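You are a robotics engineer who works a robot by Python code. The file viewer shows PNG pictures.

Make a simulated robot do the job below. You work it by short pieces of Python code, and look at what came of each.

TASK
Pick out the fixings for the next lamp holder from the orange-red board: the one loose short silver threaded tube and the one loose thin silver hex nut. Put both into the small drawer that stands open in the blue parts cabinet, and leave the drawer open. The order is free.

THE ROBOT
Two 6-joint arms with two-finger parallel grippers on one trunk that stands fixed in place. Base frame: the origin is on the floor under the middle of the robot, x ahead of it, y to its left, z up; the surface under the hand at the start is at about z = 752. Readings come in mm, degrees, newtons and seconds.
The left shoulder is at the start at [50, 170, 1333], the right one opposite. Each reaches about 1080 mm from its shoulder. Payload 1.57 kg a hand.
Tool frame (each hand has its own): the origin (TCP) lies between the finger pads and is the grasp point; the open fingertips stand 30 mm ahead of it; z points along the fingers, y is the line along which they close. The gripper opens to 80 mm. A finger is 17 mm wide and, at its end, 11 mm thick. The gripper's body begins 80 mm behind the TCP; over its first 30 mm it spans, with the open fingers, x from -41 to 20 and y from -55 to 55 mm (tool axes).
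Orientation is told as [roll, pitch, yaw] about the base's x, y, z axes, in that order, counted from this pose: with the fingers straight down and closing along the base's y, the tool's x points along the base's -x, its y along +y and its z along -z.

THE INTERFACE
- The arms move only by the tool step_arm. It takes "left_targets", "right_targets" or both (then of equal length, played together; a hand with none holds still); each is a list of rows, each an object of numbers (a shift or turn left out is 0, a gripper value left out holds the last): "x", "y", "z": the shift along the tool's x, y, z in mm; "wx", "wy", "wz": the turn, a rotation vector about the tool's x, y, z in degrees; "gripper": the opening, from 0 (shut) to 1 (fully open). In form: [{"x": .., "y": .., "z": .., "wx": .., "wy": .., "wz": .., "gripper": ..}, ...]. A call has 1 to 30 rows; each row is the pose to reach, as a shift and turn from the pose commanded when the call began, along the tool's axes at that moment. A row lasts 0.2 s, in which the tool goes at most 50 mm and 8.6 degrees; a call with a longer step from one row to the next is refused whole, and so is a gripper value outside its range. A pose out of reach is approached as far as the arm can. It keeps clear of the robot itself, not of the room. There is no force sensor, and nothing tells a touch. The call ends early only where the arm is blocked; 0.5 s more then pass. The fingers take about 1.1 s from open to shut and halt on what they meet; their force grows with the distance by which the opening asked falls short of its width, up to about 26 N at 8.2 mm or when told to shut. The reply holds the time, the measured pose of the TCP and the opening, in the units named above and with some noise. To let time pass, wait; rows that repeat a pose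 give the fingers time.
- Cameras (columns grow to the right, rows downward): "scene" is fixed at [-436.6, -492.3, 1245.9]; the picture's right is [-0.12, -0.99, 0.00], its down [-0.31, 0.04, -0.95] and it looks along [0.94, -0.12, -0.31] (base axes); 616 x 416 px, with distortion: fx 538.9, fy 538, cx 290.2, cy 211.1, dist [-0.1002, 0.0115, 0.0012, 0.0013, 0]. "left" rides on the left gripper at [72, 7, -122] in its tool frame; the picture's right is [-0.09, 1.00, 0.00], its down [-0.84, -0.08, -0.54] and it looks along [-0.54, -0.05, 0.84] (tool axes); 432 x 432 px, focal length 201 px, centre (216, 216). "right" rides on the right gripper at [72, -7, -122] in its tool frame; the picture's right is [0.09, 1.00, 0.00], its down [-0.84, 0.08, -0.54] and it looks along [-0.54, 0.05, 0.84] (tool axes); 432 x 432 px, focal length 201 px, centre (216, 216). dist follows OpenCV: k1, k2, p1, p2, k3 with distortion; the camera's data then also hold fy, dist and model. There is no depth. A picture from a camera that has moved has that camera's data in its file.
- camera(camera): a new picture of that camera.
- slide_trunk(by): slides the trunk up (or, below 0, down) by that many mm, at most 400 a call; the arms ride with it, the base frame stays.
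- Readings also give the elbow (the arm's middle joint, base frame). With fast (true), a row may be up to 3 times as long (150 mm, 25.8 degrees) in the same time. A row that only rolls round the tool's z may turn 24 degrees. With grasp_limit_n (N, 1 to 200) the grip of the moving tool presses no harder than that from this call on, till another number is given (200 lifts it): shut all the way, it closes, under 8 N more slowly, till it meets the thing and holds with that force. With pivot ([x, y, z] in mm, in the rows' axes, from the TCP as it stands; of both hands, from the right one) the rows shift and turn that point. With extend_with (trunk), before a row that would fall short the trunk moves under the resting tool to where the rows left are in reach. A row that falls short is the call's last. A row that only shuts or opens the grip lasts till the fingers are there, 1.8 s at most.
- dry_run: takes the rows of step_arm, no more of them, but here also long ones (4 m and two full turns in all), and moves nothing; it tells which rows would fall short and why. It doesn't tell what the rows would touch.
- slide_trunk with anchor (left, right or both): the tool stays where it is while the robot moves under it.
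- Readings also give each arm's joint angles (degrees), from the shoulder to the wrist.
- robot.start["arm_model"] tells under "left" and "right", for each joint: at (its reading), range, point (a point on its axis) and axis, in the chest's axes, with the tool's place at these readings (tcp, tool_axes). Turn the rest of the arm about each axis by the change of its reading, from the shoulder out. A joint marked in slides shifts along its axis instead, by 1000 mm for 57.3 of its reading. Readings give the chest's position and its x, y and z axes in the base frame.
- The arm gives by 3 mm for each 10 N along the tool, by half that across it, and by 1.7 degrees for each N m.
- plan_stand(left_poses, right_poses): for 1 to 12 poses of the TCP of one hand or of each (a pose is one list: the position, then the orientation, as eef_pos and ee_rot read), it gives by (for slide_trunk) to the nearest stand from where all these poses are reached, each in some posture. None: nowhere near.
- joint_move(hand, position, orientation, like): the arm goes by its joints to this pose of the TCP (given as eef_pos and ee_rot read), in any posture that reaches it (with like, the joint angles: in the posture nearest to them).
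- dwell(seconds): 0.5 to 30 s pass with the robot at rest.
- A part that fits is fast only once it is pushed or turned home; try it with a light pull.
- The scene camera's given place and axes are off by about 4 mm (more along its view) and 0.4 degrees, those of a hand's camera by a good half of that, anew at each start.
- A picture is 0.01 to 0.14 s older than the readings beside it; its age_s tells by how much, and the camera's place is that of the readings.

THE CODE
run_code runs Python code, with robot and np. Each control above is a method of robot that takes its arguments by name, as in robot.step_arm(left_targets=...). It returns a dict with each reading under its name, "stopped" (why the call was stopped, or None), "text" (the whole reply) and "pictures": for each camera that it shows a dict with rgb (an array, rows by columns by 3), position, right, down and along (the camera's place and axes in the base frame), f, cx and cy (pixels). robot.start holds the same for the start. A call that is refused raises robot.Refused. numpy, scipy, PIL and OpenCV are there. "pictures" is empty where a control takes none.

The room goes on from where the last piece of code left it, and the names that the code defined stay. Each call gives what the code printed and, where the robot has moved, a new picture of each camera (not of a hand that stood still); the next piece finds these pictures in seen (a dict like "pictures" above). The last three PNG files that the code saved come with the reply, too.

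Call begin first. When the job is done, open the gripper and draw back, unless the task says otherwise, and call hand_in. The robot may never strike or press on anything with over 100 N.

Request:
begin()

```text
The code runs in /workdir/runs/start0.
t: 0.0
left_eef_pos: [793.3, 169.6, 1111.7]
left_ee_rot: [0.0, 0.0, 0.0]
left_finger_gap: 79.8
left_joint angles: [0.0, 0.0, 8.9, 10.7, 0.0, -90.0, 0.0]
left_elbow: [694.2, 171.2, 1332.3]
right_eef_pos: [428.8, -513.2, 1111.3]
right_ee_rot: [-0.1, 0.0, -0.1]
right_finger_gap: 80.1
right_joint angles: [42.2, 0.0, 3.1, 3.1, -0.1, -89.9, -42.2]
right_elbow: [353.6, -443.2, 1329.7]
trunk travel left (down, up): [-838.0, 132.0]
chest position: [0.9, -0.4, 1331.3]
chest axes: [[1.0, 0.0002, -0.0005], [-0.0002, 1.0, 0.0005], [0.0005, -0.0005, 1.0]]
at 0 s; pictures: scene, right, left
```

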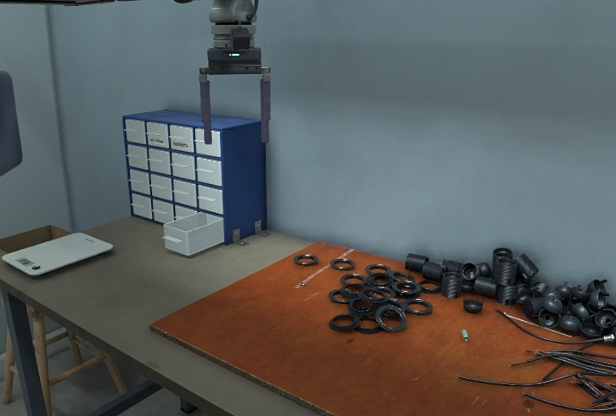

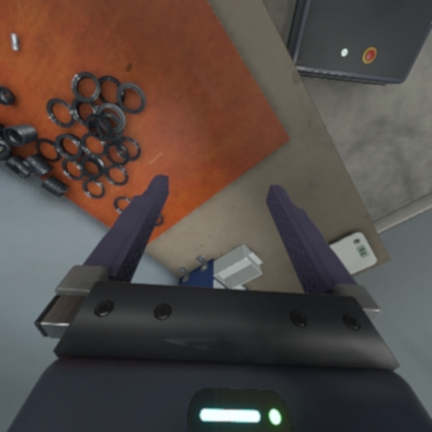

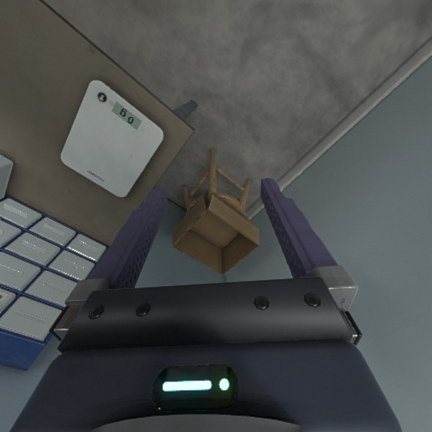

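```python
import cv2, json
from PIL import Image
S=robot.start
print(S.keys())
for k,p in S['pictures'].items():
    print(k,{a:b for a,b in p.items() if a!='rgb'})
print(S['arm_model'])
def save(name,rgb,box=None,s=3):
    if box is not None:
        rgb=rgb[box[1]:box[3],box[0]:box[2]]
    im=cv2.resize(np.ascontiguousarray(rgb),None,fx=s,fy=s,interpolation=cv2.INTER_CUBIC)
    Image.fromarray(im).save(name)
save('a.png',S['pictures']['scene']['rgb'],None,2.5)
save('b.png',S['pictures']['right']['rgb'],None,3)
save('c.png',S['pictures']['scene']['rgb'],(270,230,500,370),6)
```

```text
dict_keys(['stopped', 'text', 't', 'left_eef_pos', 'left_ee_rot', 'left_finger_gap', 'left_joint angles', 'left_elbow', 'right_eef_pos', 'right_ee_rot', 'right_finger_gap', 'right_joint angles', 'right_elbow', 'trunk travel left (down, up)', 'chest position', 'chest axes', 'pictures', 'arm_model'])
scene {'position': array([-436.6, -492.3, 1245.9]), 'right': array([-0.1225, -0.9925,  0.    ]), 'down': array([-0.3116,  0.0385, -0.9494]), 'along': array([ 0.9423, -0.1163, -0.314 ]), 'f': 538.9, 'cx': 290.2, 'cy': 211.1, 'fy': 538.0, 'dist': array([-0.1002,  0.0115,  0.0012,  0.0013,  0.    ]), 'model': 'radial', 'age_s': 0.048}
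right {'position': array([ 355.7, -517.9, 1234.3]), 'right': array([-9.260e-02,  9.957e-01, -4.000e-04]), 'down': array([0.837 , 0.078 , 0.5415]), 'along': array([ 0.5392,  0.0498, -0.8407]), 'f': 200.6, 'cx': 216.0, 'cy': 216.0, 'age_s': 0.05}
left {'position': array([ 720.6,  175.1, 1232.8]), 'right': array([ 9.150e-02,  9.958e-01, -8.000e-04]), 'down': array([ 0.8369, -0.0764,  0.5419]), 'along': array([ 0.5397, -0.0503, -0.8404]), 'f': 200.6, 'cx': 216.0, 'cy': 216.0, 'age_s': 0.05}
{'left': {'at': [0.0, 0.0, 8.88, 10.75, 0.0, -90.0, 0.0], 'range': [[-107.0, 107.0], [0.0, 0.0], [0.0, 14.0], [0.0, 14.0], [-164.0, 164.0], [-115.0, 115.0], [-172.0, 172.0]], 'point': [[49.4, 170.6, -109.4], [49.4, 170.6, 0.6], [484.4, 170.6, 0.8], [692.0, 170.6, 0.9], [692.0, 170.6, 0.9], [792.0, 170.6, 1.0], [792.0, 170.6, -64.0]], 'axis': [[-0.0005, 0.0005, 1.0], [0.0, 0.0, 0.0], [1.0, 0.0, 0.0005], [1.0, 0.0, 0.0005], [-1.0, 0.0, -0.0005], [0.0, -1.0, 0.0004], [-0.0004, 0.0004, 1.0]], 'slides': [False, False, True, True, False, False, False], 'tcp': [792.1, 170.5, -219.0], 'tool_axes': [[-1.0, 0.0, -0.0004], [0.0, 1.0, -0.0004], [0.0004, -0.0004, -1.0]]}, 'right': {'at': [42.18, 0.0, 3.12, 3.12, -0.06, -89.95, -42.16], 'range': [[-107.0, 107.0], [0.0, 0.0], [0.0, 14.0], [0.0, 14.0], [-164.0, 164.0], [-115.0, 115.0], [-172.0, 172.0]], 'point': [[49.4, -169.4, -109.2], [49.4, -169.4, 0.8], [297.2, -393.9, 1.0], [352.4, -443.9, 1.1], [352.4, -443.9, 1.1], [426.5, -511.0, 1.1], [426.5, -511.1, -63.9]], 'axis': [[0.0005, -0.0005, -1.0], [0.0, 0.0, 0.0], [0.7411, -0.6714, 0.0007], [0.7411, -0.6714, 0.0007], [0.7411, -0.6714, 0.0007], [-0.6714, -0.7411, 0.001], [0.0005, -0.0019, -1.0]], 'slides': [False, False, True, True, False, False, False], 'tcp': [426.6, -511.4, -218.9], 'tool_axes': [[-1.0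, 0.0003, -0.0005], [0.0002, 1.0, -0.0019], [0.0005, -0.0019, -1.0]]}}
at 0 s; pictures: a.png, b.png, c.png
```

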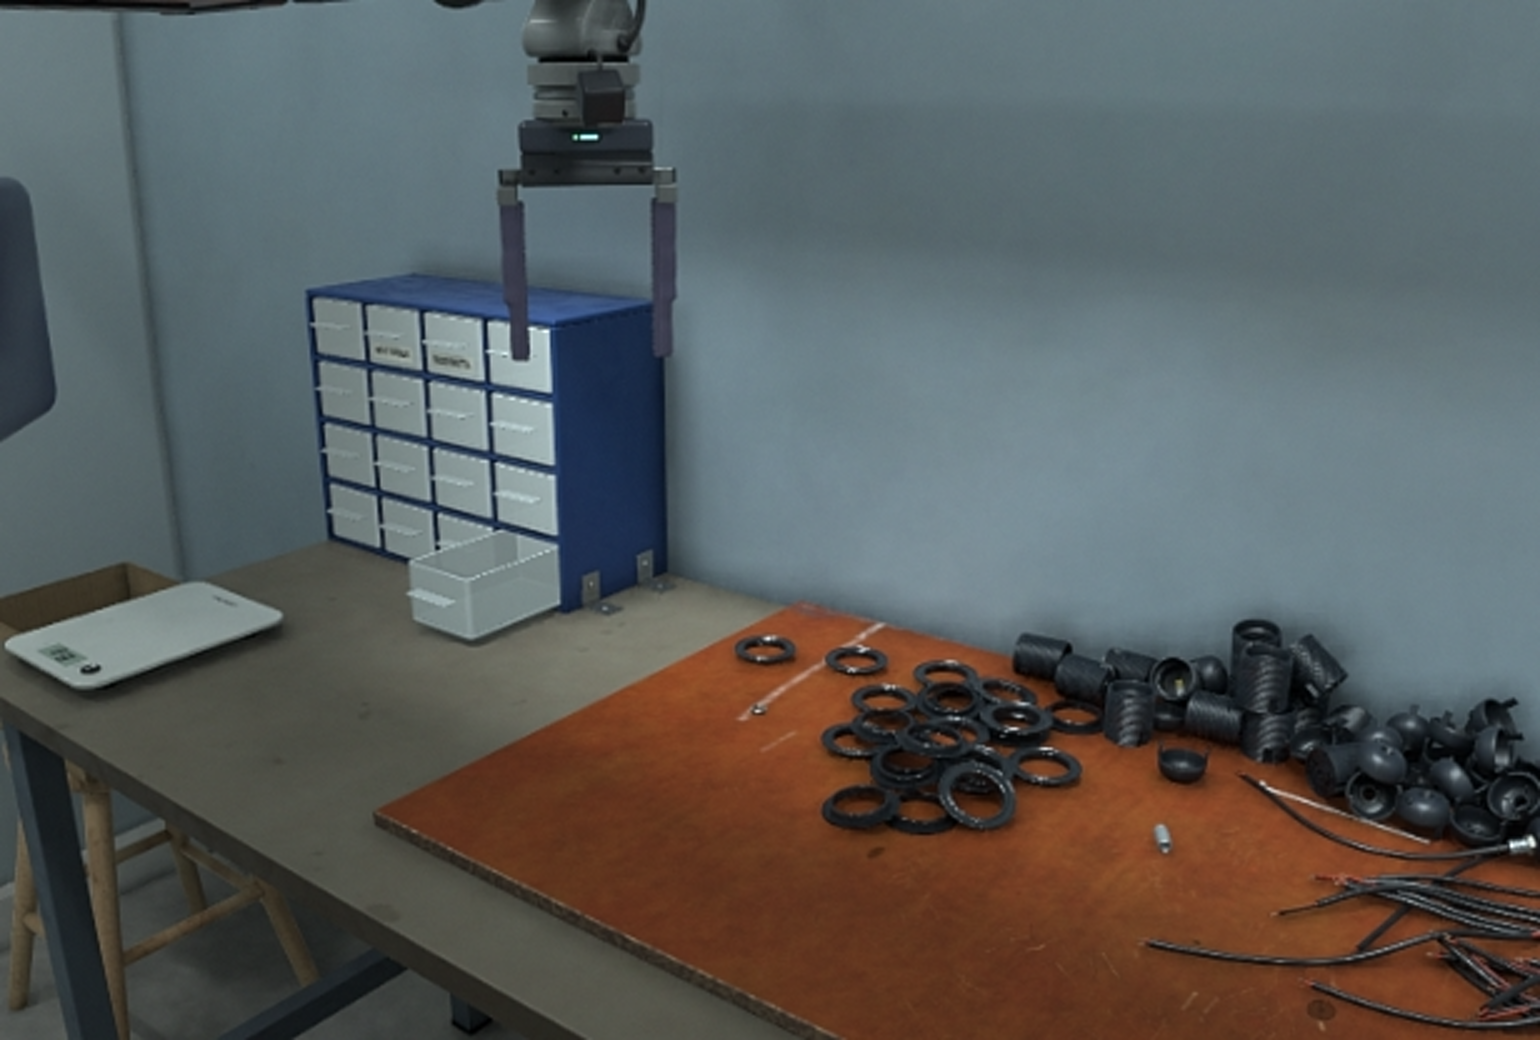

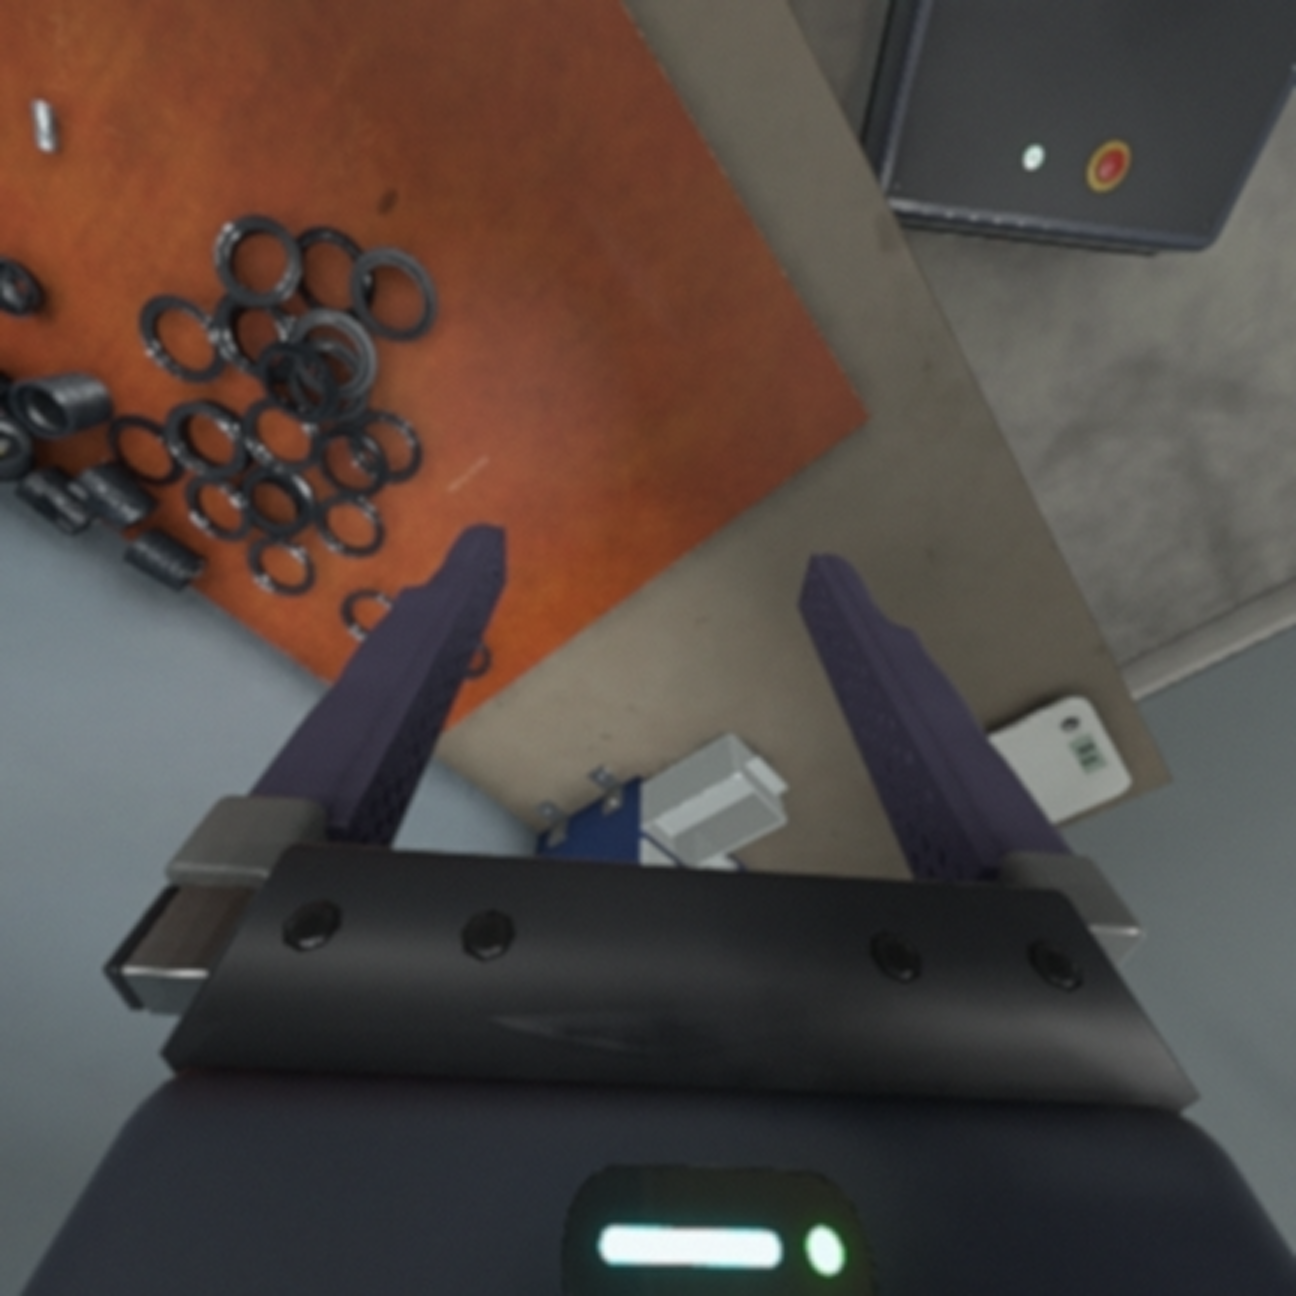

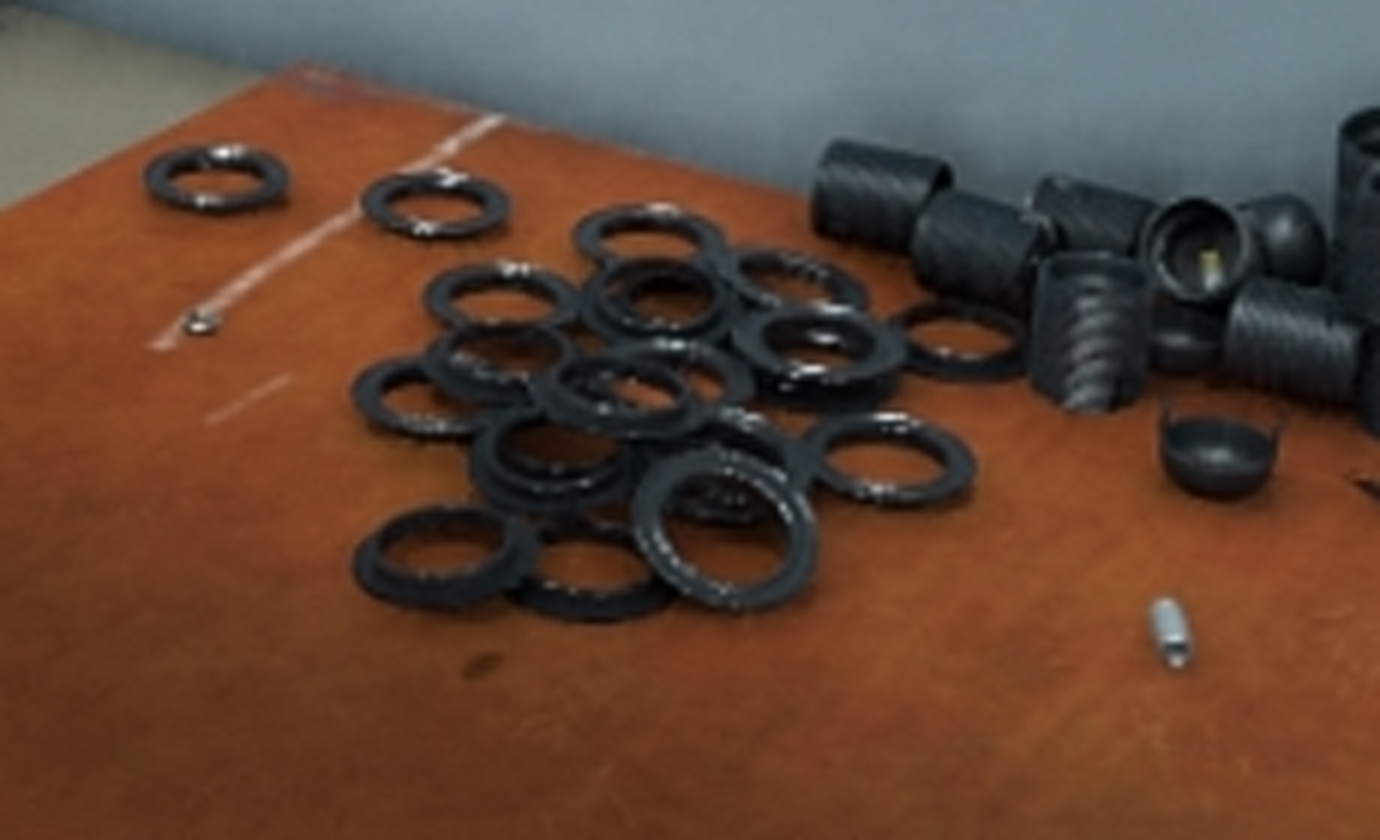

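```python
from scipy.spatial.transform import Rotation as Rot
def ray(p,u,v):
    if 'dist' in p:
        K=np.array([[p['f'],0,p['cx']],[0,p.get('fy',p['f']),p['cy']],[0,0,1]])
        x,y=cv2.undistortPoints(np.array([[[u,v]]],float),K,np.array(p['dist']))[0,0]
    else:
        x=(u-p['cx'])/p['f'];y=(v-p['cy'])/p['f']
    d=np.array(p['along'])+x*np.array(p['right'])+y*np.array(p['down'])
    return np.array(p['position']),d/np.linalg.norm(d)
def onz(p,u,v,z):
    o,d=ray(p,u,v); return o+d*(z-o[2])/d[2]
def tri(obs):
    A=np.zeros((3,3));b=np.zeros(3);rs=[]
    for p,u,v in obs:
        o,d=ray(p,u,v);M=np.eye(3)-np.outer(d,d);A+=M;b+=M@o;rs.append((o,M))
    X=np.linalg.solve(A,b)
    return X,[round(float(np.linalg.norm(M@(X-o))),2) for o,M in rs]
def proj(p,X):
    d=np.array(X)-p['position'];z=d@p['along'];x=d@p['right']/z;y=d@p['down']/z
    if 'dist' in p:
        k1,k2,p1,p2,k3=p['dist'];r=x*x+y*y;f=1+k1*r+k2*r*r
        x,y=x*f+2*p1*x*y+p2*(r+2*x*x),y*f+p1*(r+2*y*y)+2*p2*x*y
    return np.array([p['cx']+p['f']*x,p['cy']+p.get('fy',p['f'])*y])
np.set_printoptions(precision=1,suppress=True)
sc=S['pictures']['scene'];r0=S['pictures']['right'];l0=S['pictures']['left']
print('tube',tri([(sc,464.8,335),(r0,14.8,41.5)]))
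print('board corner',tri([(sc,150,324.5),(r0,289.5,138)]))
print('board corner2',tri([(sc,320.5,240.5),(r0,147,245)]))
print('nut',onz(sc,303,283.5,754))
print('drawer top FR',tri([(sc,187.5,231.5),(r0,243.5,244.5)]))
print('drawer top FL',tri([(sc,163.5,224),(r0,262,273)]))
for n,(u,v) in dict(cabFR=(224,245),cabBR=(266,229),cabFL=(131,216),drbot=(188,255),tabledge1=(0,276),tabledge2=(210,415)).items(): print(n,onz(sc,u,v,742))
print('table corner',onz(l0,194,130,742),onz(r0,390,258,742),onz(l0,45,0,742),onz(l0,165,198,742))
print('scale',[onz(l0,u,v,760) for u,v in [(93,80),(164,132),(125,198),(61,158)]])
print(robot.dry_run(right_targets=[dict(z=100)])['text'])
print(robot.dry_run(right_targets=[dict(z=300)])['text'])
```

```text
tube (array([ 320.7, -888.1,  756.7]), [0.04, 0.04])
board corner (array([ 438.5, -342.7,  749.2]), [2.03, 2.03])
board corner2 (array([ 797. , -709.1,  751.1]), [12.03, 12.03])
nut [ 562.3 -642.2  754. ]
drawer top FR (array([ 701.2, -407.5,  826.9]), [5.0, 5.0])
drawer top FL (array([ 825.7, -333.5,  805.9]), [2.6, 2.6])
cabFR [ 827.1 -481.1  742. ]
cabBR [ 930.2 -595.   742. ]
cabFL [1087.8 -210.8  742. ]
drbot [ 772.6 -394.5  742. ]
tabledge1 [697.   22.5 742. ]
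tabledge2 [ 186.9 -456.   742. ]
table corner [798.8 117.1 742. ] [784.7 111.1 742. ] [ 569.1 -106.6  742. ] [964.3  11.3 742. ]
scale [array([687.8, -63.4, 760. ]), array([793.9,  52.6, 760. ]), array([945.7, -88.4, 760. ]), array([ 828.3, -203.4,  760. ])]
right hand would fall short: row 1 (row 1: the arm can't take that pose from this posture; short by 99.0 mm and 0.0 degrees; the last pose is in reach with the trunk moved by -100.0 mm; with extend_with the robot looks for a place from which the rows are in reach)
right hand would fall short: row 1 (row 1: the arm can't take that pose from this posture; short by 299.0 mm and 0.0 degrees; the last pose is in reach with the trunk moved by -300.0 mm; with extend_with the robot looks for a place from which the rows are in reach)
at 0 s; pictures: scene
```

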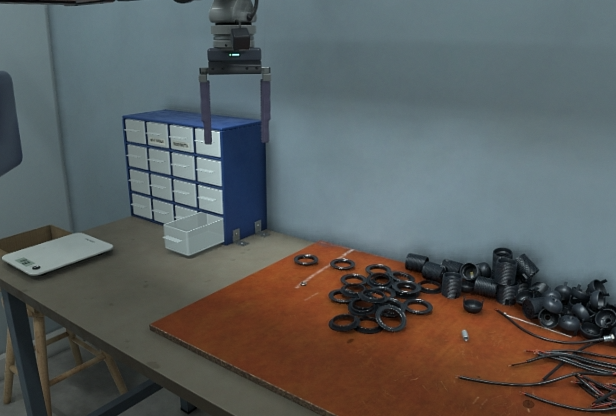

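```python
R0=np.diag([-1.,1,-1])
state=dict(S)
def Rm(rpy): return Rot.from_euler('xyz',rpy,degrees=True).as_matrix()@R0
def upd(r,show=True):
    global state
    state=r
    if show: print('t',r['t'],'stopped',r['stopped'],'R',r['right_eef_pos'],r['right_ee_rot'],'gap',r['right_finger_gap'],'J',r['right_joint angles'],'| L',r['left_eef_pos'],'chest z',r['chest position'][2])
    return r
def rows_to(hand,pos,rpy,step=30,astep=6,grip=None):
    p0=np.array(state[hand+'_eef_pos'],float);Ra=Rm(state[hand+'_ee_rot']);Rb=Rm(rpy)
    pos=np.array(list(pos)+([p0[2]] if len(pos)==2 else []),float)
    d=Ra.T@(pos-p0);w=Rot.from_matrix(Ra.T@Rb).as_rotvec(degrees=True)
    n=int(max(1,np.ceil(np.linalg.norm(d)/step),np.ceil(np.linalg.norm(w)/astep)))
    rows=[]
    for i in range(1,n+1):
        f=i/n
        r=dict(x=float(d[0]*f),y=float(d[1]*f),z=float(d[2]*f),wx=float(w[0]*f),wy=float(w[1]*f),wz=float(w[2]*f))
        if grip is not None:r['gripper']=grip
        rows.append(r)
    return rows
def go(hand,pos,rpy,step=30,astep=6,grip=None,**kw):
    rows=rows_to(hand,pos,rpy,step,astep,grip)
    assert len(rows)<=30,len(rows)
    r=robot.step_arm(**{hand+'_targets':rows},**kw)
    return upd(r)
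def trunk(by): return upd(robot.slide_trunk(by=float(by)))
def cam(c='right'):
    return robot.camera(camera=c)['pictures'][c]
print(robot.dry_run(left_targets=rows_to('left',[480,300],[0,0,0]))['text'])
r=go('left',[480,300],[0,0,0])
print(r['text'])
print(robot.dry_run(right_targets=rows_to('right',[600,-580],[0,0,-45]))['text'])
r=go('right',[600,-580],[0,0,-45])
```

```text
every row is in reach
t 2.9 stopped None R [427.6, -511.2, 1112.4] [0.0, 0.0, -0.1] gap 80.1 J [42.1, 0.0, 3.1, 3.1, -0.1, -90.0, -42.1] | L [479.7, 298.9, 1113.4] chest z 1332.4
t: 2.9
left_eef_pos: [479.7, 298.9, 1113.4]
left_ee_rot: [-0.1, -0.1, 0.0]
left_finger_gap: 79.8
left_joint angles: [16.7, 0.0, 0.5, 2.2, 0.1, -89.9, -16.7]
left_elbow: [381.8, 270.6, 1335.6]
right_eef_pos: [427.6, -511.2, 1112.4]
right_ee_rot: [0.0, 0.0, -0.1]
right_finger_gap: 80.1
right_joint angles: [42.1, 0.0, 3.1, 3.1, -0.1, -90.0, -42.1]
right_elbow: [353.1, -444.2, 1329.6]
left joints allow a turn about the tool's z of: [150.0, -180.0]
trunk travel left (down, up): [-838.0, 132.0]
chest position: [-1.1, -0.9, 1332.4]
chest axes: [[1.0, -0.0001, 0.0002], [0.0001, 1.0, 0.0002], [-0.0002, -0.0002, 1.0]]
every row is in reach
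t 5.2 stopped None R [599.5, -582.1, 1111.4] [-0.2, -0.2, -44.9] gap 80.1 J [36.8, 0.0, 8.2, 8.2, -0.2, -89.8, 8.1] | L [481.1, 297.8, 1112.4] chest z 1332.2
at 5 s; pictures: scene, right, left
```

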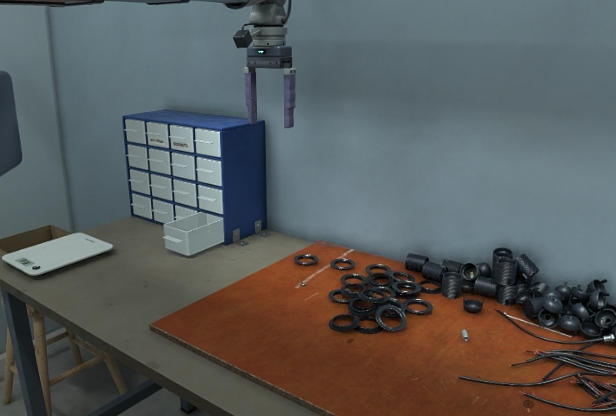

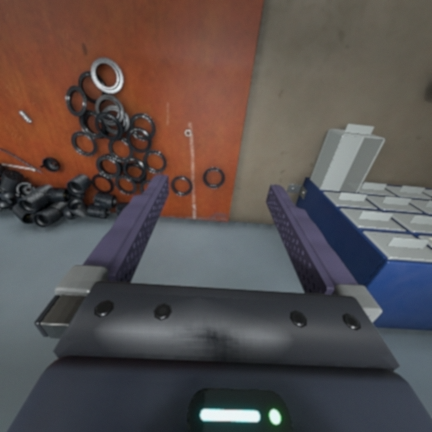

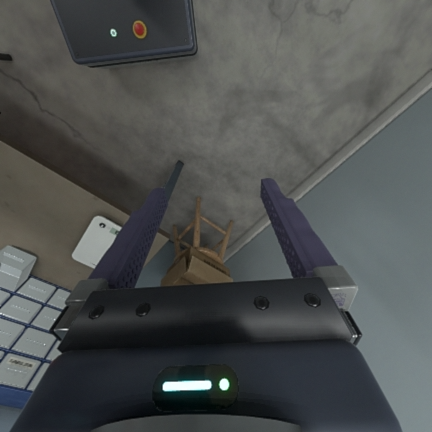

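```python
r1=seen['right'];sc1=seen['scene']
save('a.png',r1['rgb'],(0,40,432,340),3.5)
save('b.png',sc1['rgb'],(140,180,280,270),9)
save('c.png',r1['rgb'],(290,100,432,280),7)
print('nut',tri([(sc,303,283.5),(r1,188,132.5)]))
print('tube',tri([(sc,464.8,335),(r0,14.8,41.5),(r1,25.5,116.5)]))
```

```text
nut (array([ 571.5, -642.5,  749.2]), [1.11, 1.11])
tube (array([ 322.4, -889. ,  754.8]), [0.7, 1.86, 1.81])
at 5 s; pictures: a.png, b.png, c.png
```

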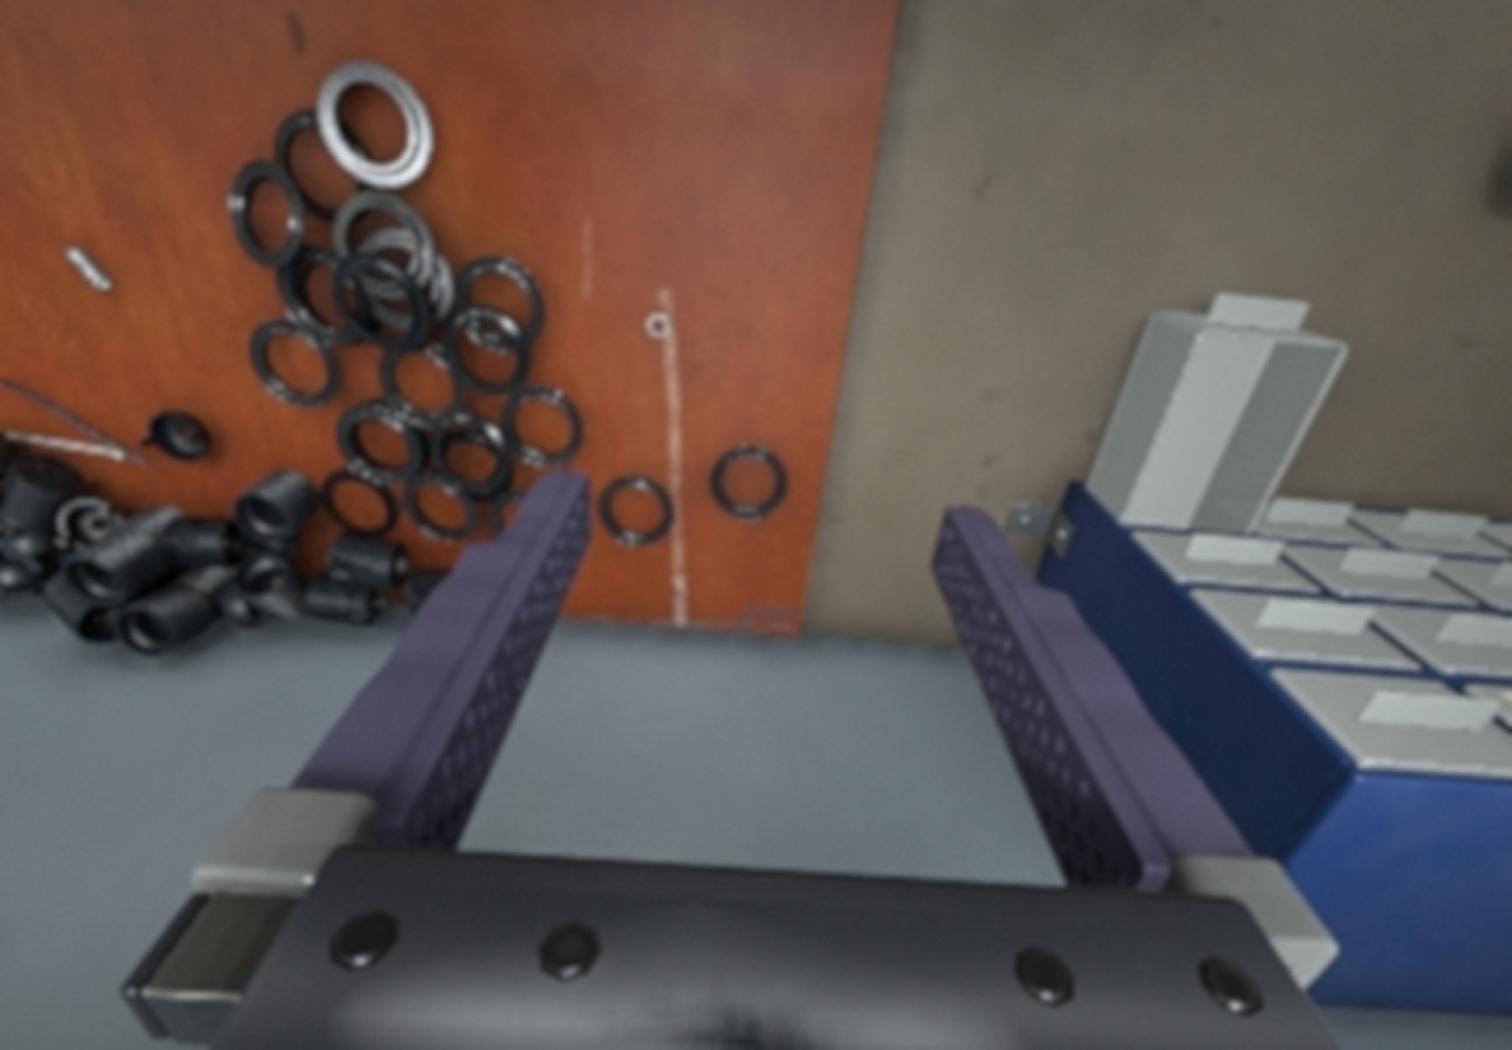

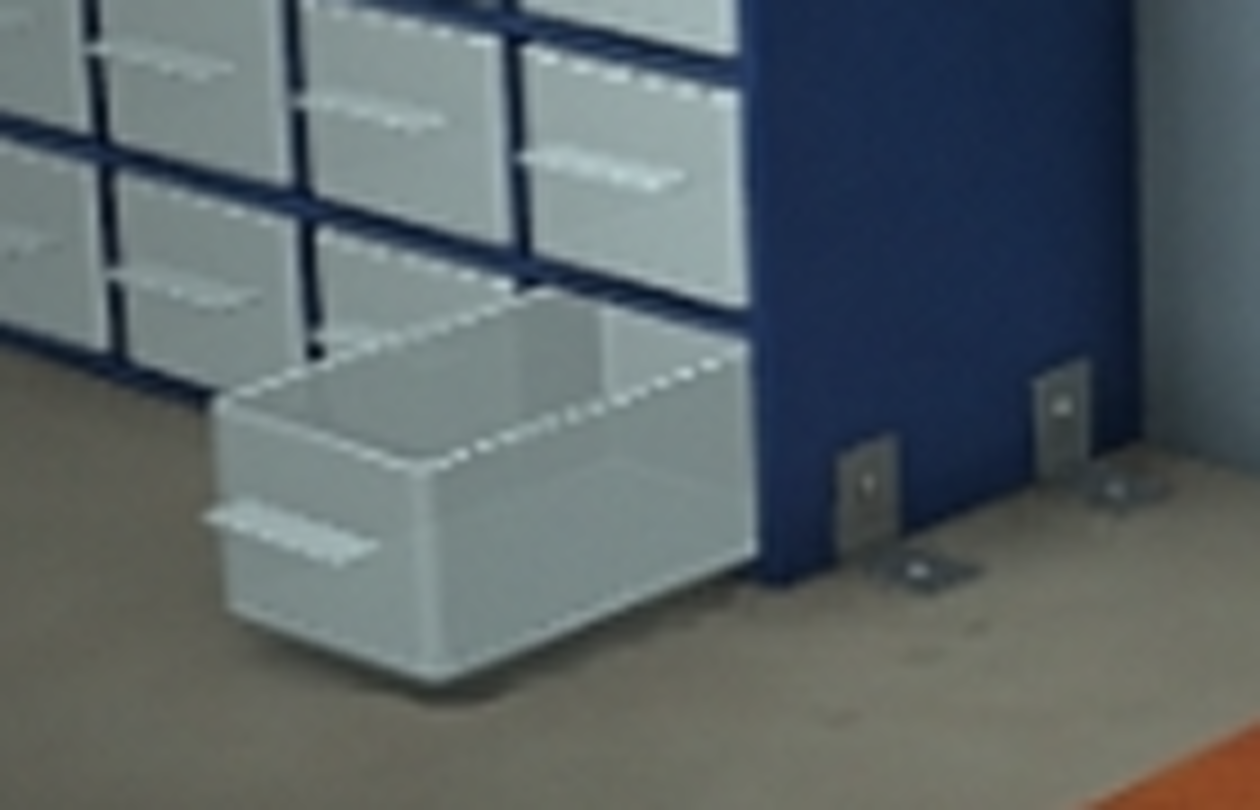

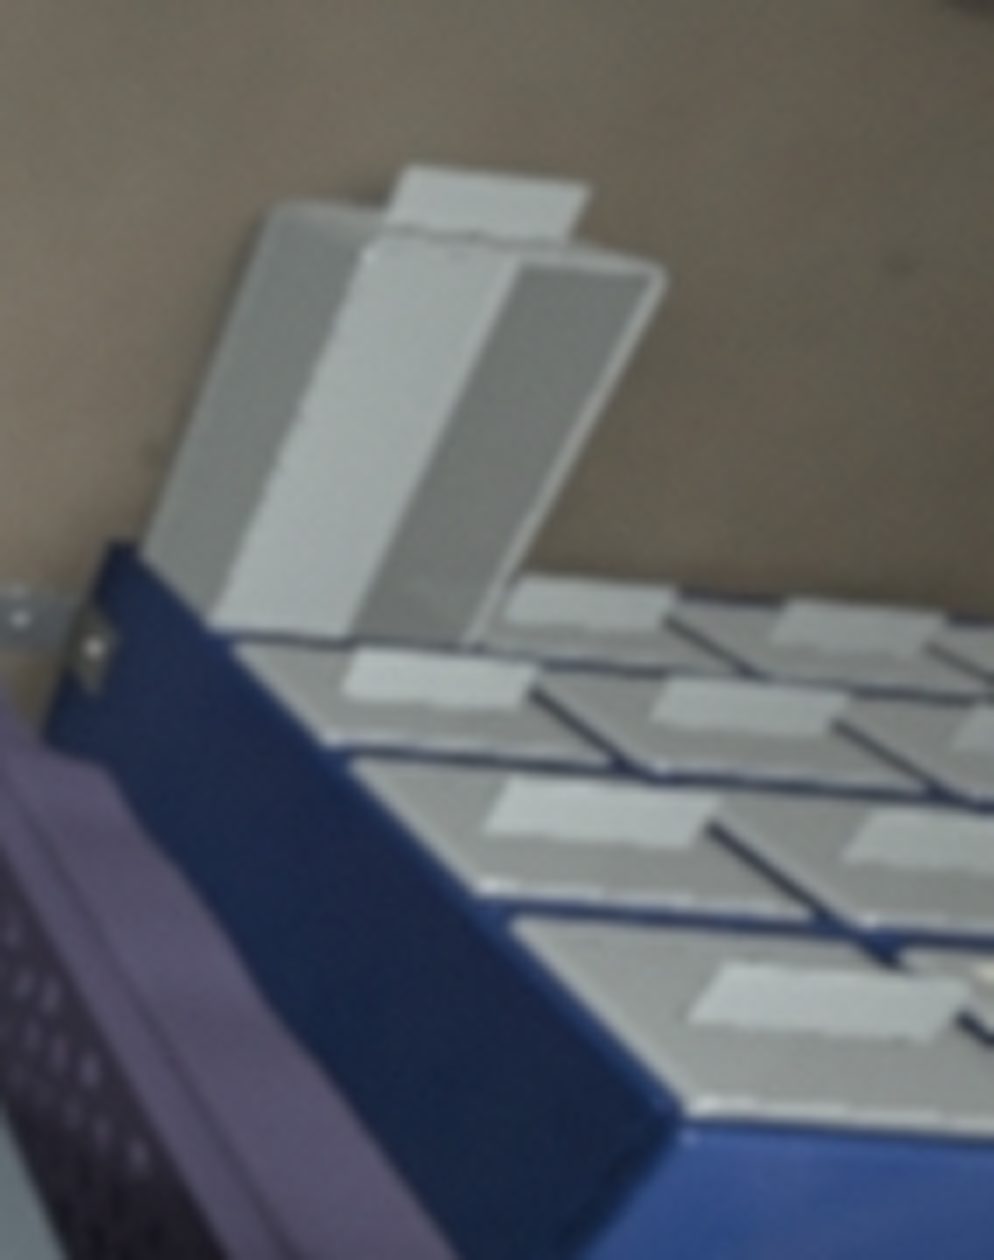

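```python
def P(x0,y0,s): return lambda X,Y:(x0+X/s,y0+Y/s)
a=P(140,180,9);b=P(290,100,7)
for n,A,B in [('FRtop',(428,468),(385,228)),('FLtop',(215,402),(665,268)),('BRtop',(748,345),(213,622)),('BLtop',(535,288),(470,642)),('FRbot',(432,682),(275,205)),('cabFRbot',(775,587),(112,543))]:
    print(n,tri([(sc1,*a(*A)),(r1,*b(*B))]))
print('cab top FR',tri([(sc1,557/2.5,324/2.5),(r1,*b(680,1118))]))
r=go('right',[700,-400],[0,0,-45])
r2=cam()
save('a.png',r2['rgb'],None,3)
```

```text
FRtop (array([ 767.6, -392.5,  804.6]), [5.34, 5.34])
FLtop (array([ 830.9, -332.3,  803.1]), [4.16, 4.16])
BRtop (array([ 855.6, -478.9,  803.5]), [2.55, 2.55])
BLtop (array([ 917.2, -416.4,  803.3]), [3.67, 3.67])
FRbot (array([ 772.1, -392.3,  740.9]), [2.26, 2.26])
cabFRbot (array([ 852.8, -484.3,  731.2]), [1.92, 1.92])
cab top FR (array([ 852.1, -484.9, 1030.1]), [4.37, 4.37])
t 7.2 stopped None R [700.7, -398.9, 1111.2] [0.0, 0.2, -44.9] gap 80.1 J [19.5, 0.0, 8.3, 8.3, 0.2, -90.1, 25.4] | L [481.2, 297.8, 1112.4] chest z 1332.2
at 7 s; pictures: scene, right, a.png
```

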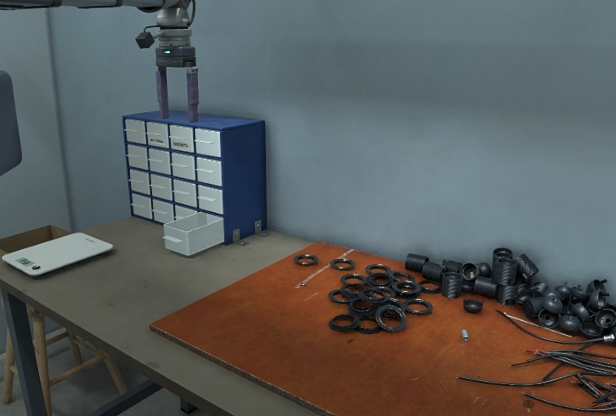

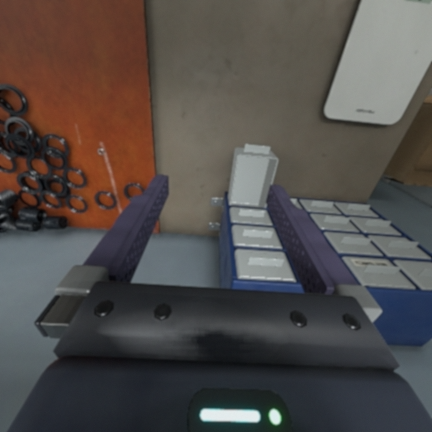

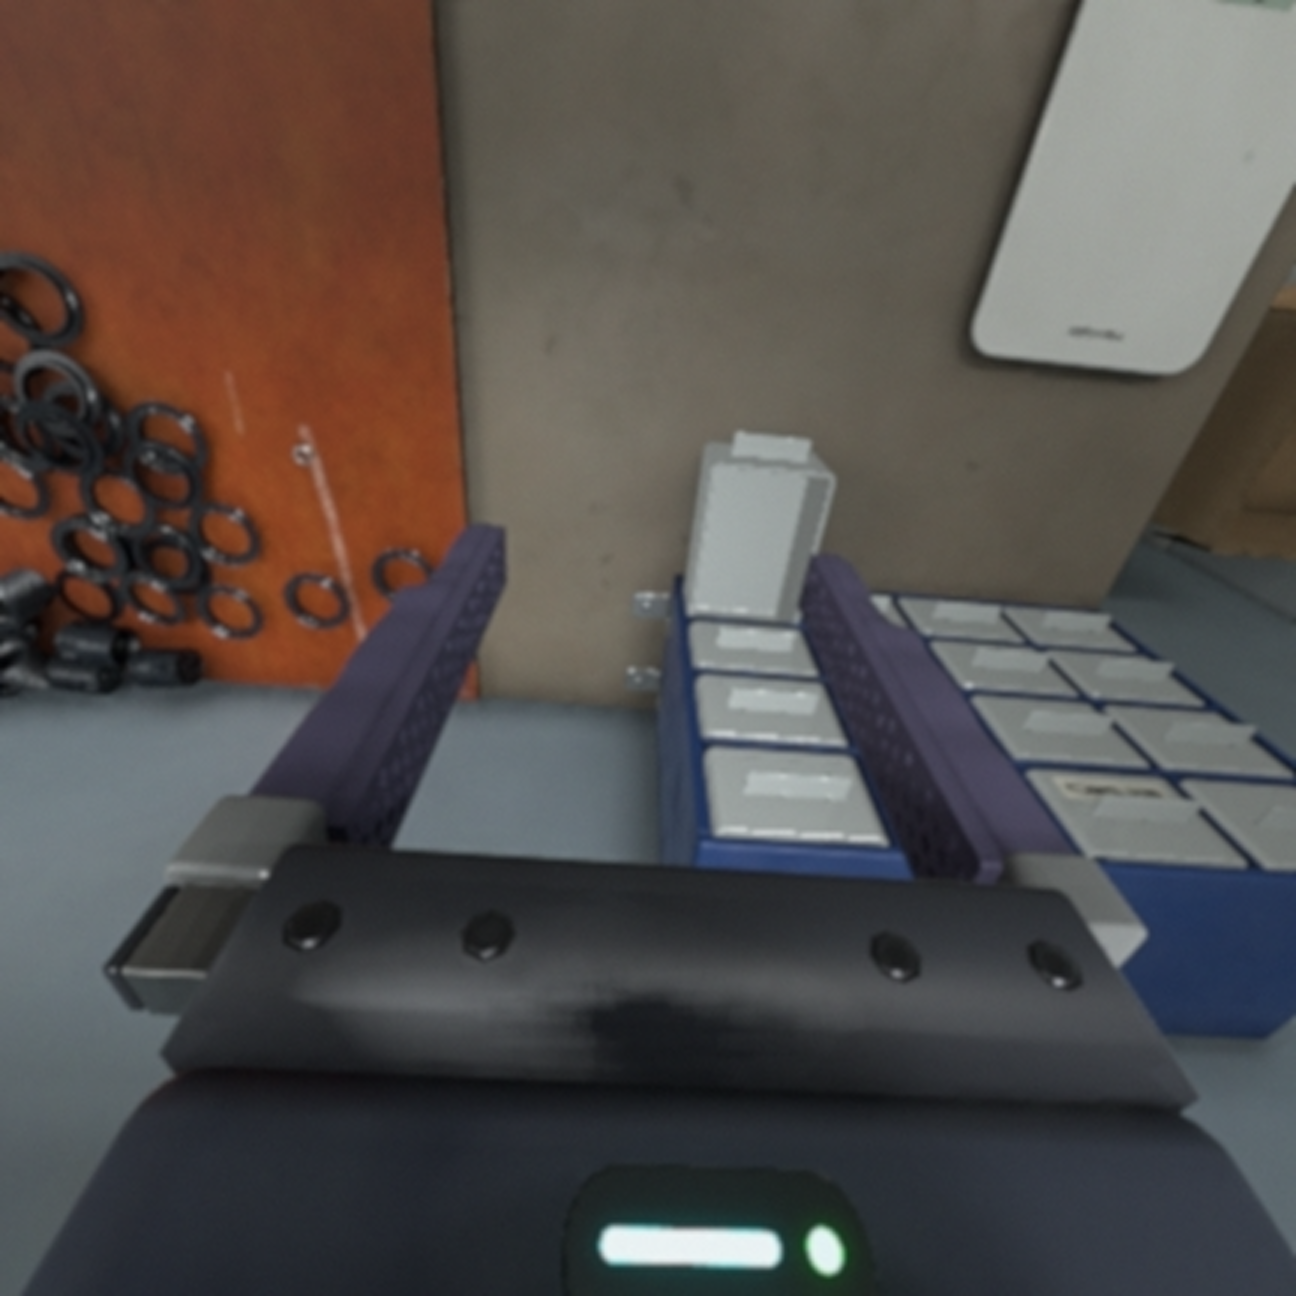

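```python
print('nut',tri([(r2,302/3,454/3),(r1,657.5/3.5,40+324/3.5)]))
print(onz(r0,40/3,100/3,756),onz(r0,48/3,152/3,756))
print(onz(r1,72/3.5,40+252/3.5,756),onz(r1,107/3.5,40+286/3.5,756))
r=go('right',[480,-680],[0,0,-45])
r=go('right',[260,-860],[0,0,-60])
r3=cam()
save('a.png',r3['rgb'],(0,0,432,300),3.5)
```

```text
nut (array([ 570.2, -639.4,  757.9]), [0.86, 0.86])
[ 309.3 -886.4  756. ] [ 334.  -892.3  756. ]
[ 314.4 -886.1  756. ] [ 336.4 -889.1  756. ]
t 8.8 stopped None R [626.2, -492.6, 1112.8] [0.1, 0.2, -44.9] gap 80.1 J [29.3, 0.0, 7.5, 7.5, 0.3, -90.1, 15.6] | L [481.1, 297.8, 1112.4] chest z 1332.2
t 9.6 stopped None R [607.5, -512.3, 1112.0] [0.2, 0.1, -45.9] gap 80.1 J [31.6, 0.0, 7.3, 7.3, 0.3, -90.2, 14.3] | L [481.2, 298.1, 1112.3] chest z 1332.2
at 10 s; pictures: scene, right, a.png
```

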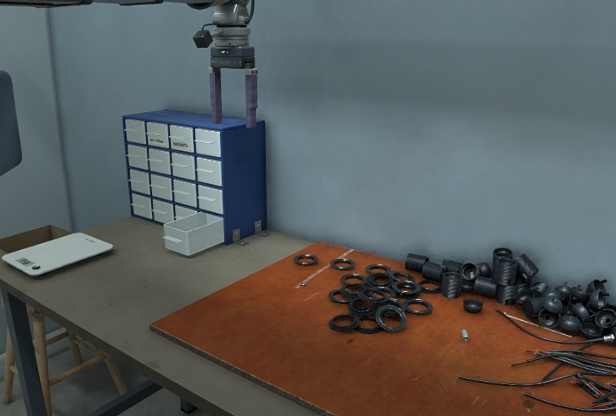

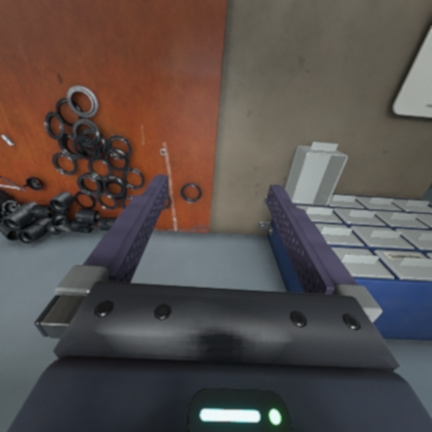

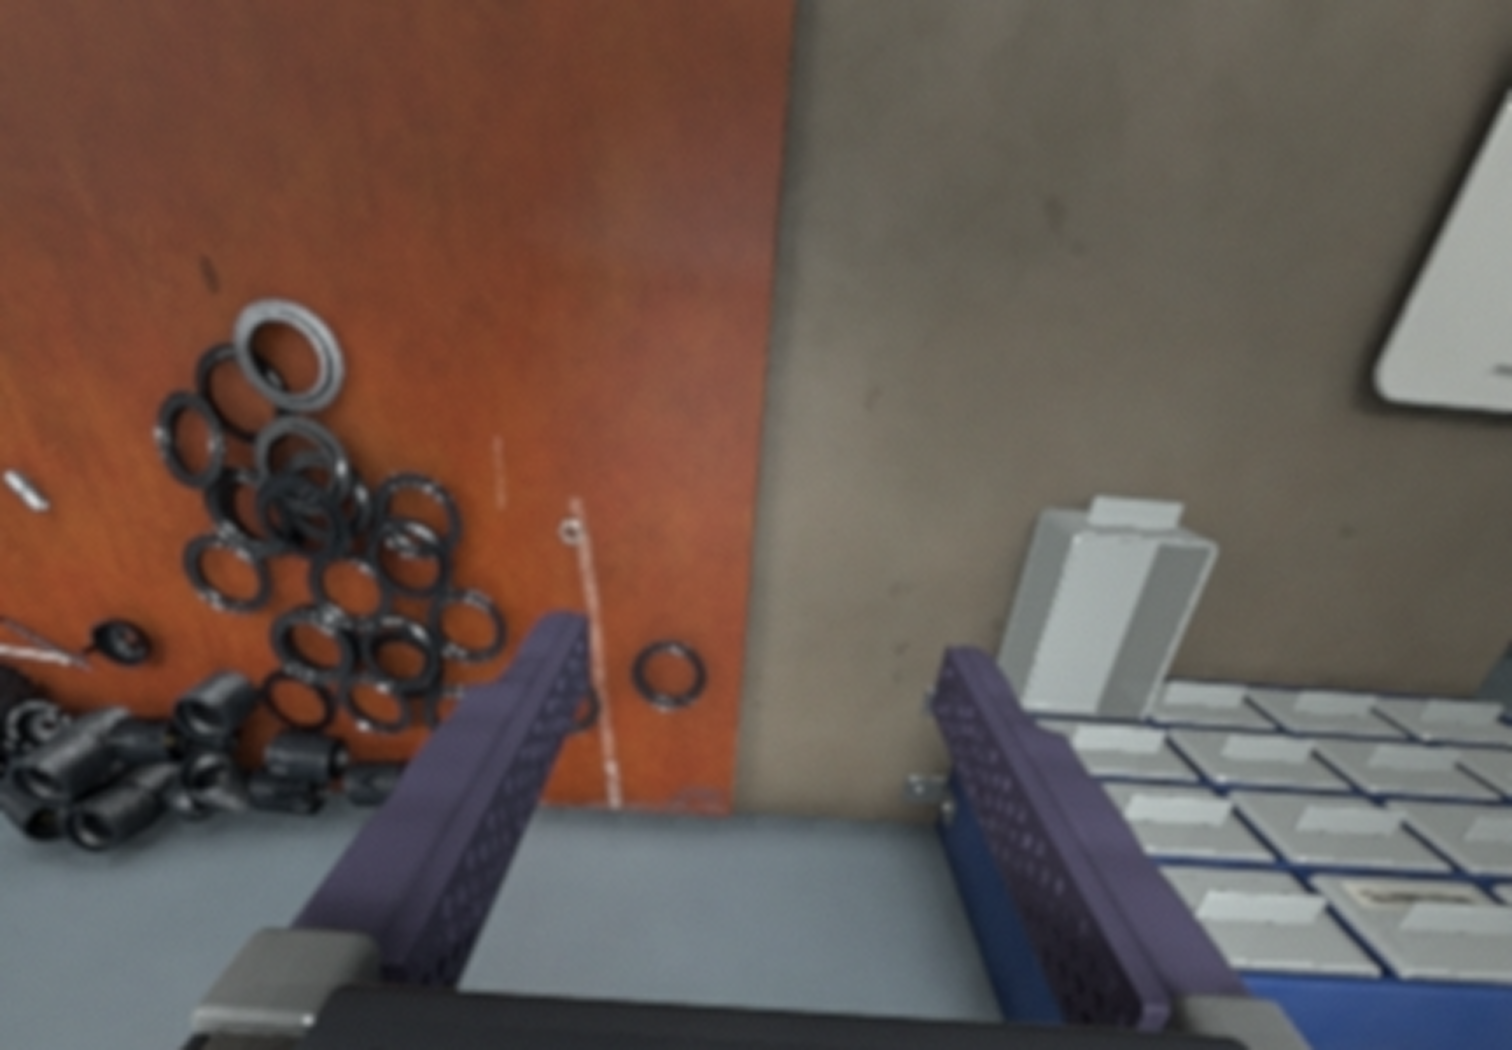

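```python
print(r['text'])
print(robot.dry_run(right_targets=rows_to('right',[260,-860],[0,0,-60]))['text'])
print(rows_to('right',[260,-860],[0,0,-60])[-1])
```

```text
t: 9.6
left_eef_pos: [481.2, 298.1, 1112.3]
left_ee_rot: [0.0, 0.1, 0.0]
left_finger_gap: 79.8
left_joint angles: [16.6, 0.0, 0.6, 2.3, 0.0, -90.0, -16.6]
left_elbow: [384.5, 270.6, 1333.9]
right_eef_pos: [607.5, -512.3, 1112.0]
right_ee_rot: [0.2, 0.1, -45.9]
right_finger_gap: 80.1
right_joint angles: [31.6, 0.0, 7.3, 7.3, 0.3, -90.2, 14.3]
right_elbow: [521.9, -459.9, 1332.0]
right hand out of reach, approached as far as the arm can: row 2 (row 2: the arm can't take that pose from this posture; short by 30.0 mm and 1.0 degrees)
right joints allow a turn about the tool's z of: [150.0, -180.0]
trunk travel left (down, up): [-838.0, 132.0]
chest position: [2.1, -0.6, 1332.2]
chest axes: [[1.0, 0.0001, -0.0004], [-0.0001, 1.0, 0.0002], [0.0004, -0.0002, 1.0]]
right hand would fall short: row 13, 14, 15, 16, 17 (row 13: the arm can't take that pose from this posture; short by 10.0 mm and 0.0 degrees; no clear posture reaches the last pose from here; with extend_with the robot looks for a place from which the rows are in reach)
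{'x': -7.862804940679497, 'y': -491.51472545051365, 'z': -1.7294403057394263, 'wx': 0.18668500852219228, 'wy': -0.12410384206129704, 'wz': 14.099807534607285}
at 10 s; pictures: scene
```

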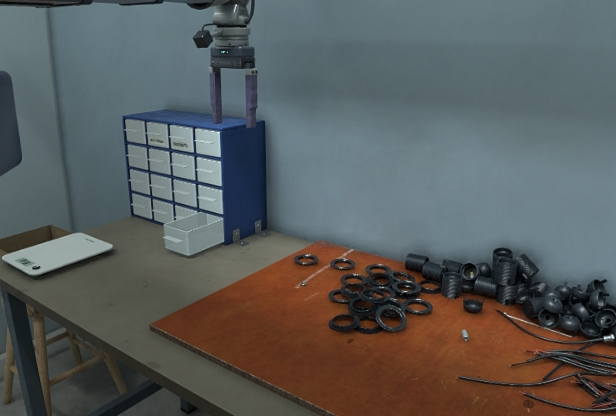

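```python
def planar_rows(hand,pos,yaw,dz=0,step=25,astep=5,grip=None):
    p0=np.array(state[hand+'_eef_pos'],float);y0=state[hand+'_ee_rot'][2]
    Ra=Rm([0,0,y0]);d=Ra.T@np.array([pos[0]-p0[0],pos[1]-p0[1],0]);w=-(yaw-y0)
    n=int(max(1,np.ceil(np.linalg.norm(d)/step),np.ceil(abs(w)/astep)))
    rows=[]
    for i in range(1,n+1):
        f=i/n
        q=dict(x=float(d[0]*f),y=float(d[1]*f),z=float(dz*f),wz=float(w*f))
        if grip is not None:q['gripper']=grip
        rows.append(q)
    return rows
for dz in [-2,-1,0,1,2]:
    print(dz,robot.dry_run(right_targets=planar_rows('right',[260,-860],-60,dz))['text'][:150])
```

```text
-2 right hand would fall short: row 13, 14, 15, 16, 17, 18, 19, 20 (row 13: the arm can't take that pose from this posture; short by 12.0 mm and 0.0 degr
-1 right hand would fall short: row 14, 15, 16, 17, 18, 19 (row 14: the arm can't take that pose from this posture; short by 26.0 mm and 1.0 degrees; ano
0 right hand would fall short: row 14, 16, 17, 18, 19 (row 14: the arm can't take that pose from this posture; short by 13.0 mm and 0.0 degrees; another
1 right hand would fall short: row 16 (row 16: the arm can't take that pose from this posture; short by 12.0 mm and 0.0 degrees; another posture of the 
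2 every row is in reach
at 10 s; pictures: scene
```

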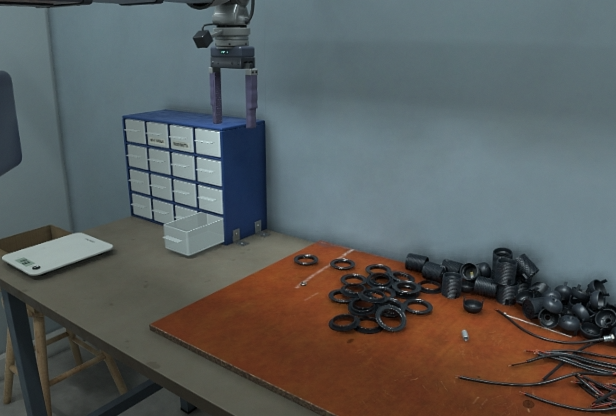

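```python
def ok(rows,hand='right'): return robot.dry_run(**{hand+'_targets':rows})['text'].startswith('every')
for x,y in [(0,0),(0,-40),(0,40),(40,0),(-40,0)]:
    print((x,y),[dz for dz in range(-6,7) if ok([dict(x=x,y=y,z=dz)])])
print([dz for dz in range(0,9) if ok(planar_rows('right',[260,-860],-60,dz))])
```

```text
(0, 0) [-2, -1, 0, 1, 2, 3]
(0, -40) [-1, 0, 1, 2, 3]
(0, 40) [-1, 0, 1, 2, 3]
(40, 0) [-1, 0, 1, 2, 3]
(-40, 0) [-1, 0, 1, 2, 3]
[2, 3]
at 10 s; pictures: scene
```

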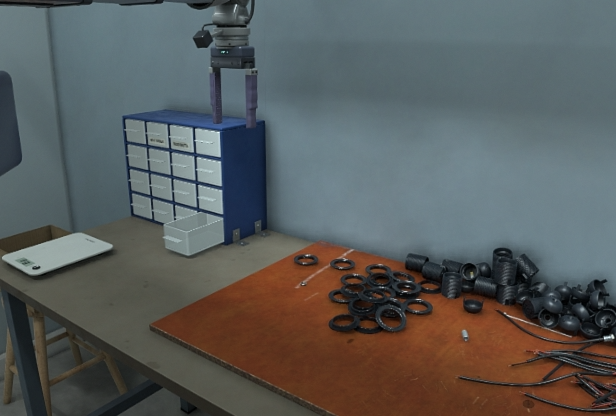

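```python
def mv(pos,yaw,step=25,astep=5,grip=None,hand='right',**kw):
    good=[dz for dz in [-3,-2,-1,0,1,2,3,4] if ok(planar_rows(hand,pos,yaw,dz,step,astep),hand)]
    if not good: print('NO PATH');return None
    dz=float(np.median(good))
    if dz not in good and not ok(planar_rows(hand,pos,yaw,dz,step,astep),hand): dz=good[0]
    r=robot.step_arm(**{hand+'_targets':planar_rows(hand,pos,yaw,dz,step,astep,grip)},**kw)
    for l in r['text'].split('\n'):
        if 'reach' in l or 'block' in l: print('!!',l)
    print('dz',good)
    return upd(r)
r=mv([260,-860],-60)
r3=cam()
save('a.png',r3['rgb'],(0,0,432,300),3.5)
```

```text
!! right hand out of reach, approached as far as the arm can: row 2 (row 2: the arm can't take that pose from this posture; short by 12.0 mm and 0.0 degrees)
dz [2, 3]
t 10.5 stopped None R [579.8, -537.7, 1111.7] [0.3, 0.3, -47.0] gap 80.1 J [34.9, 0.0, 7.0, 7.0, 0.3, -90.2, 12.0] | L [481.1, 298.0, 1112.3] chest z 1332.2
at 10 s; pictures: scene, right, a.png
```

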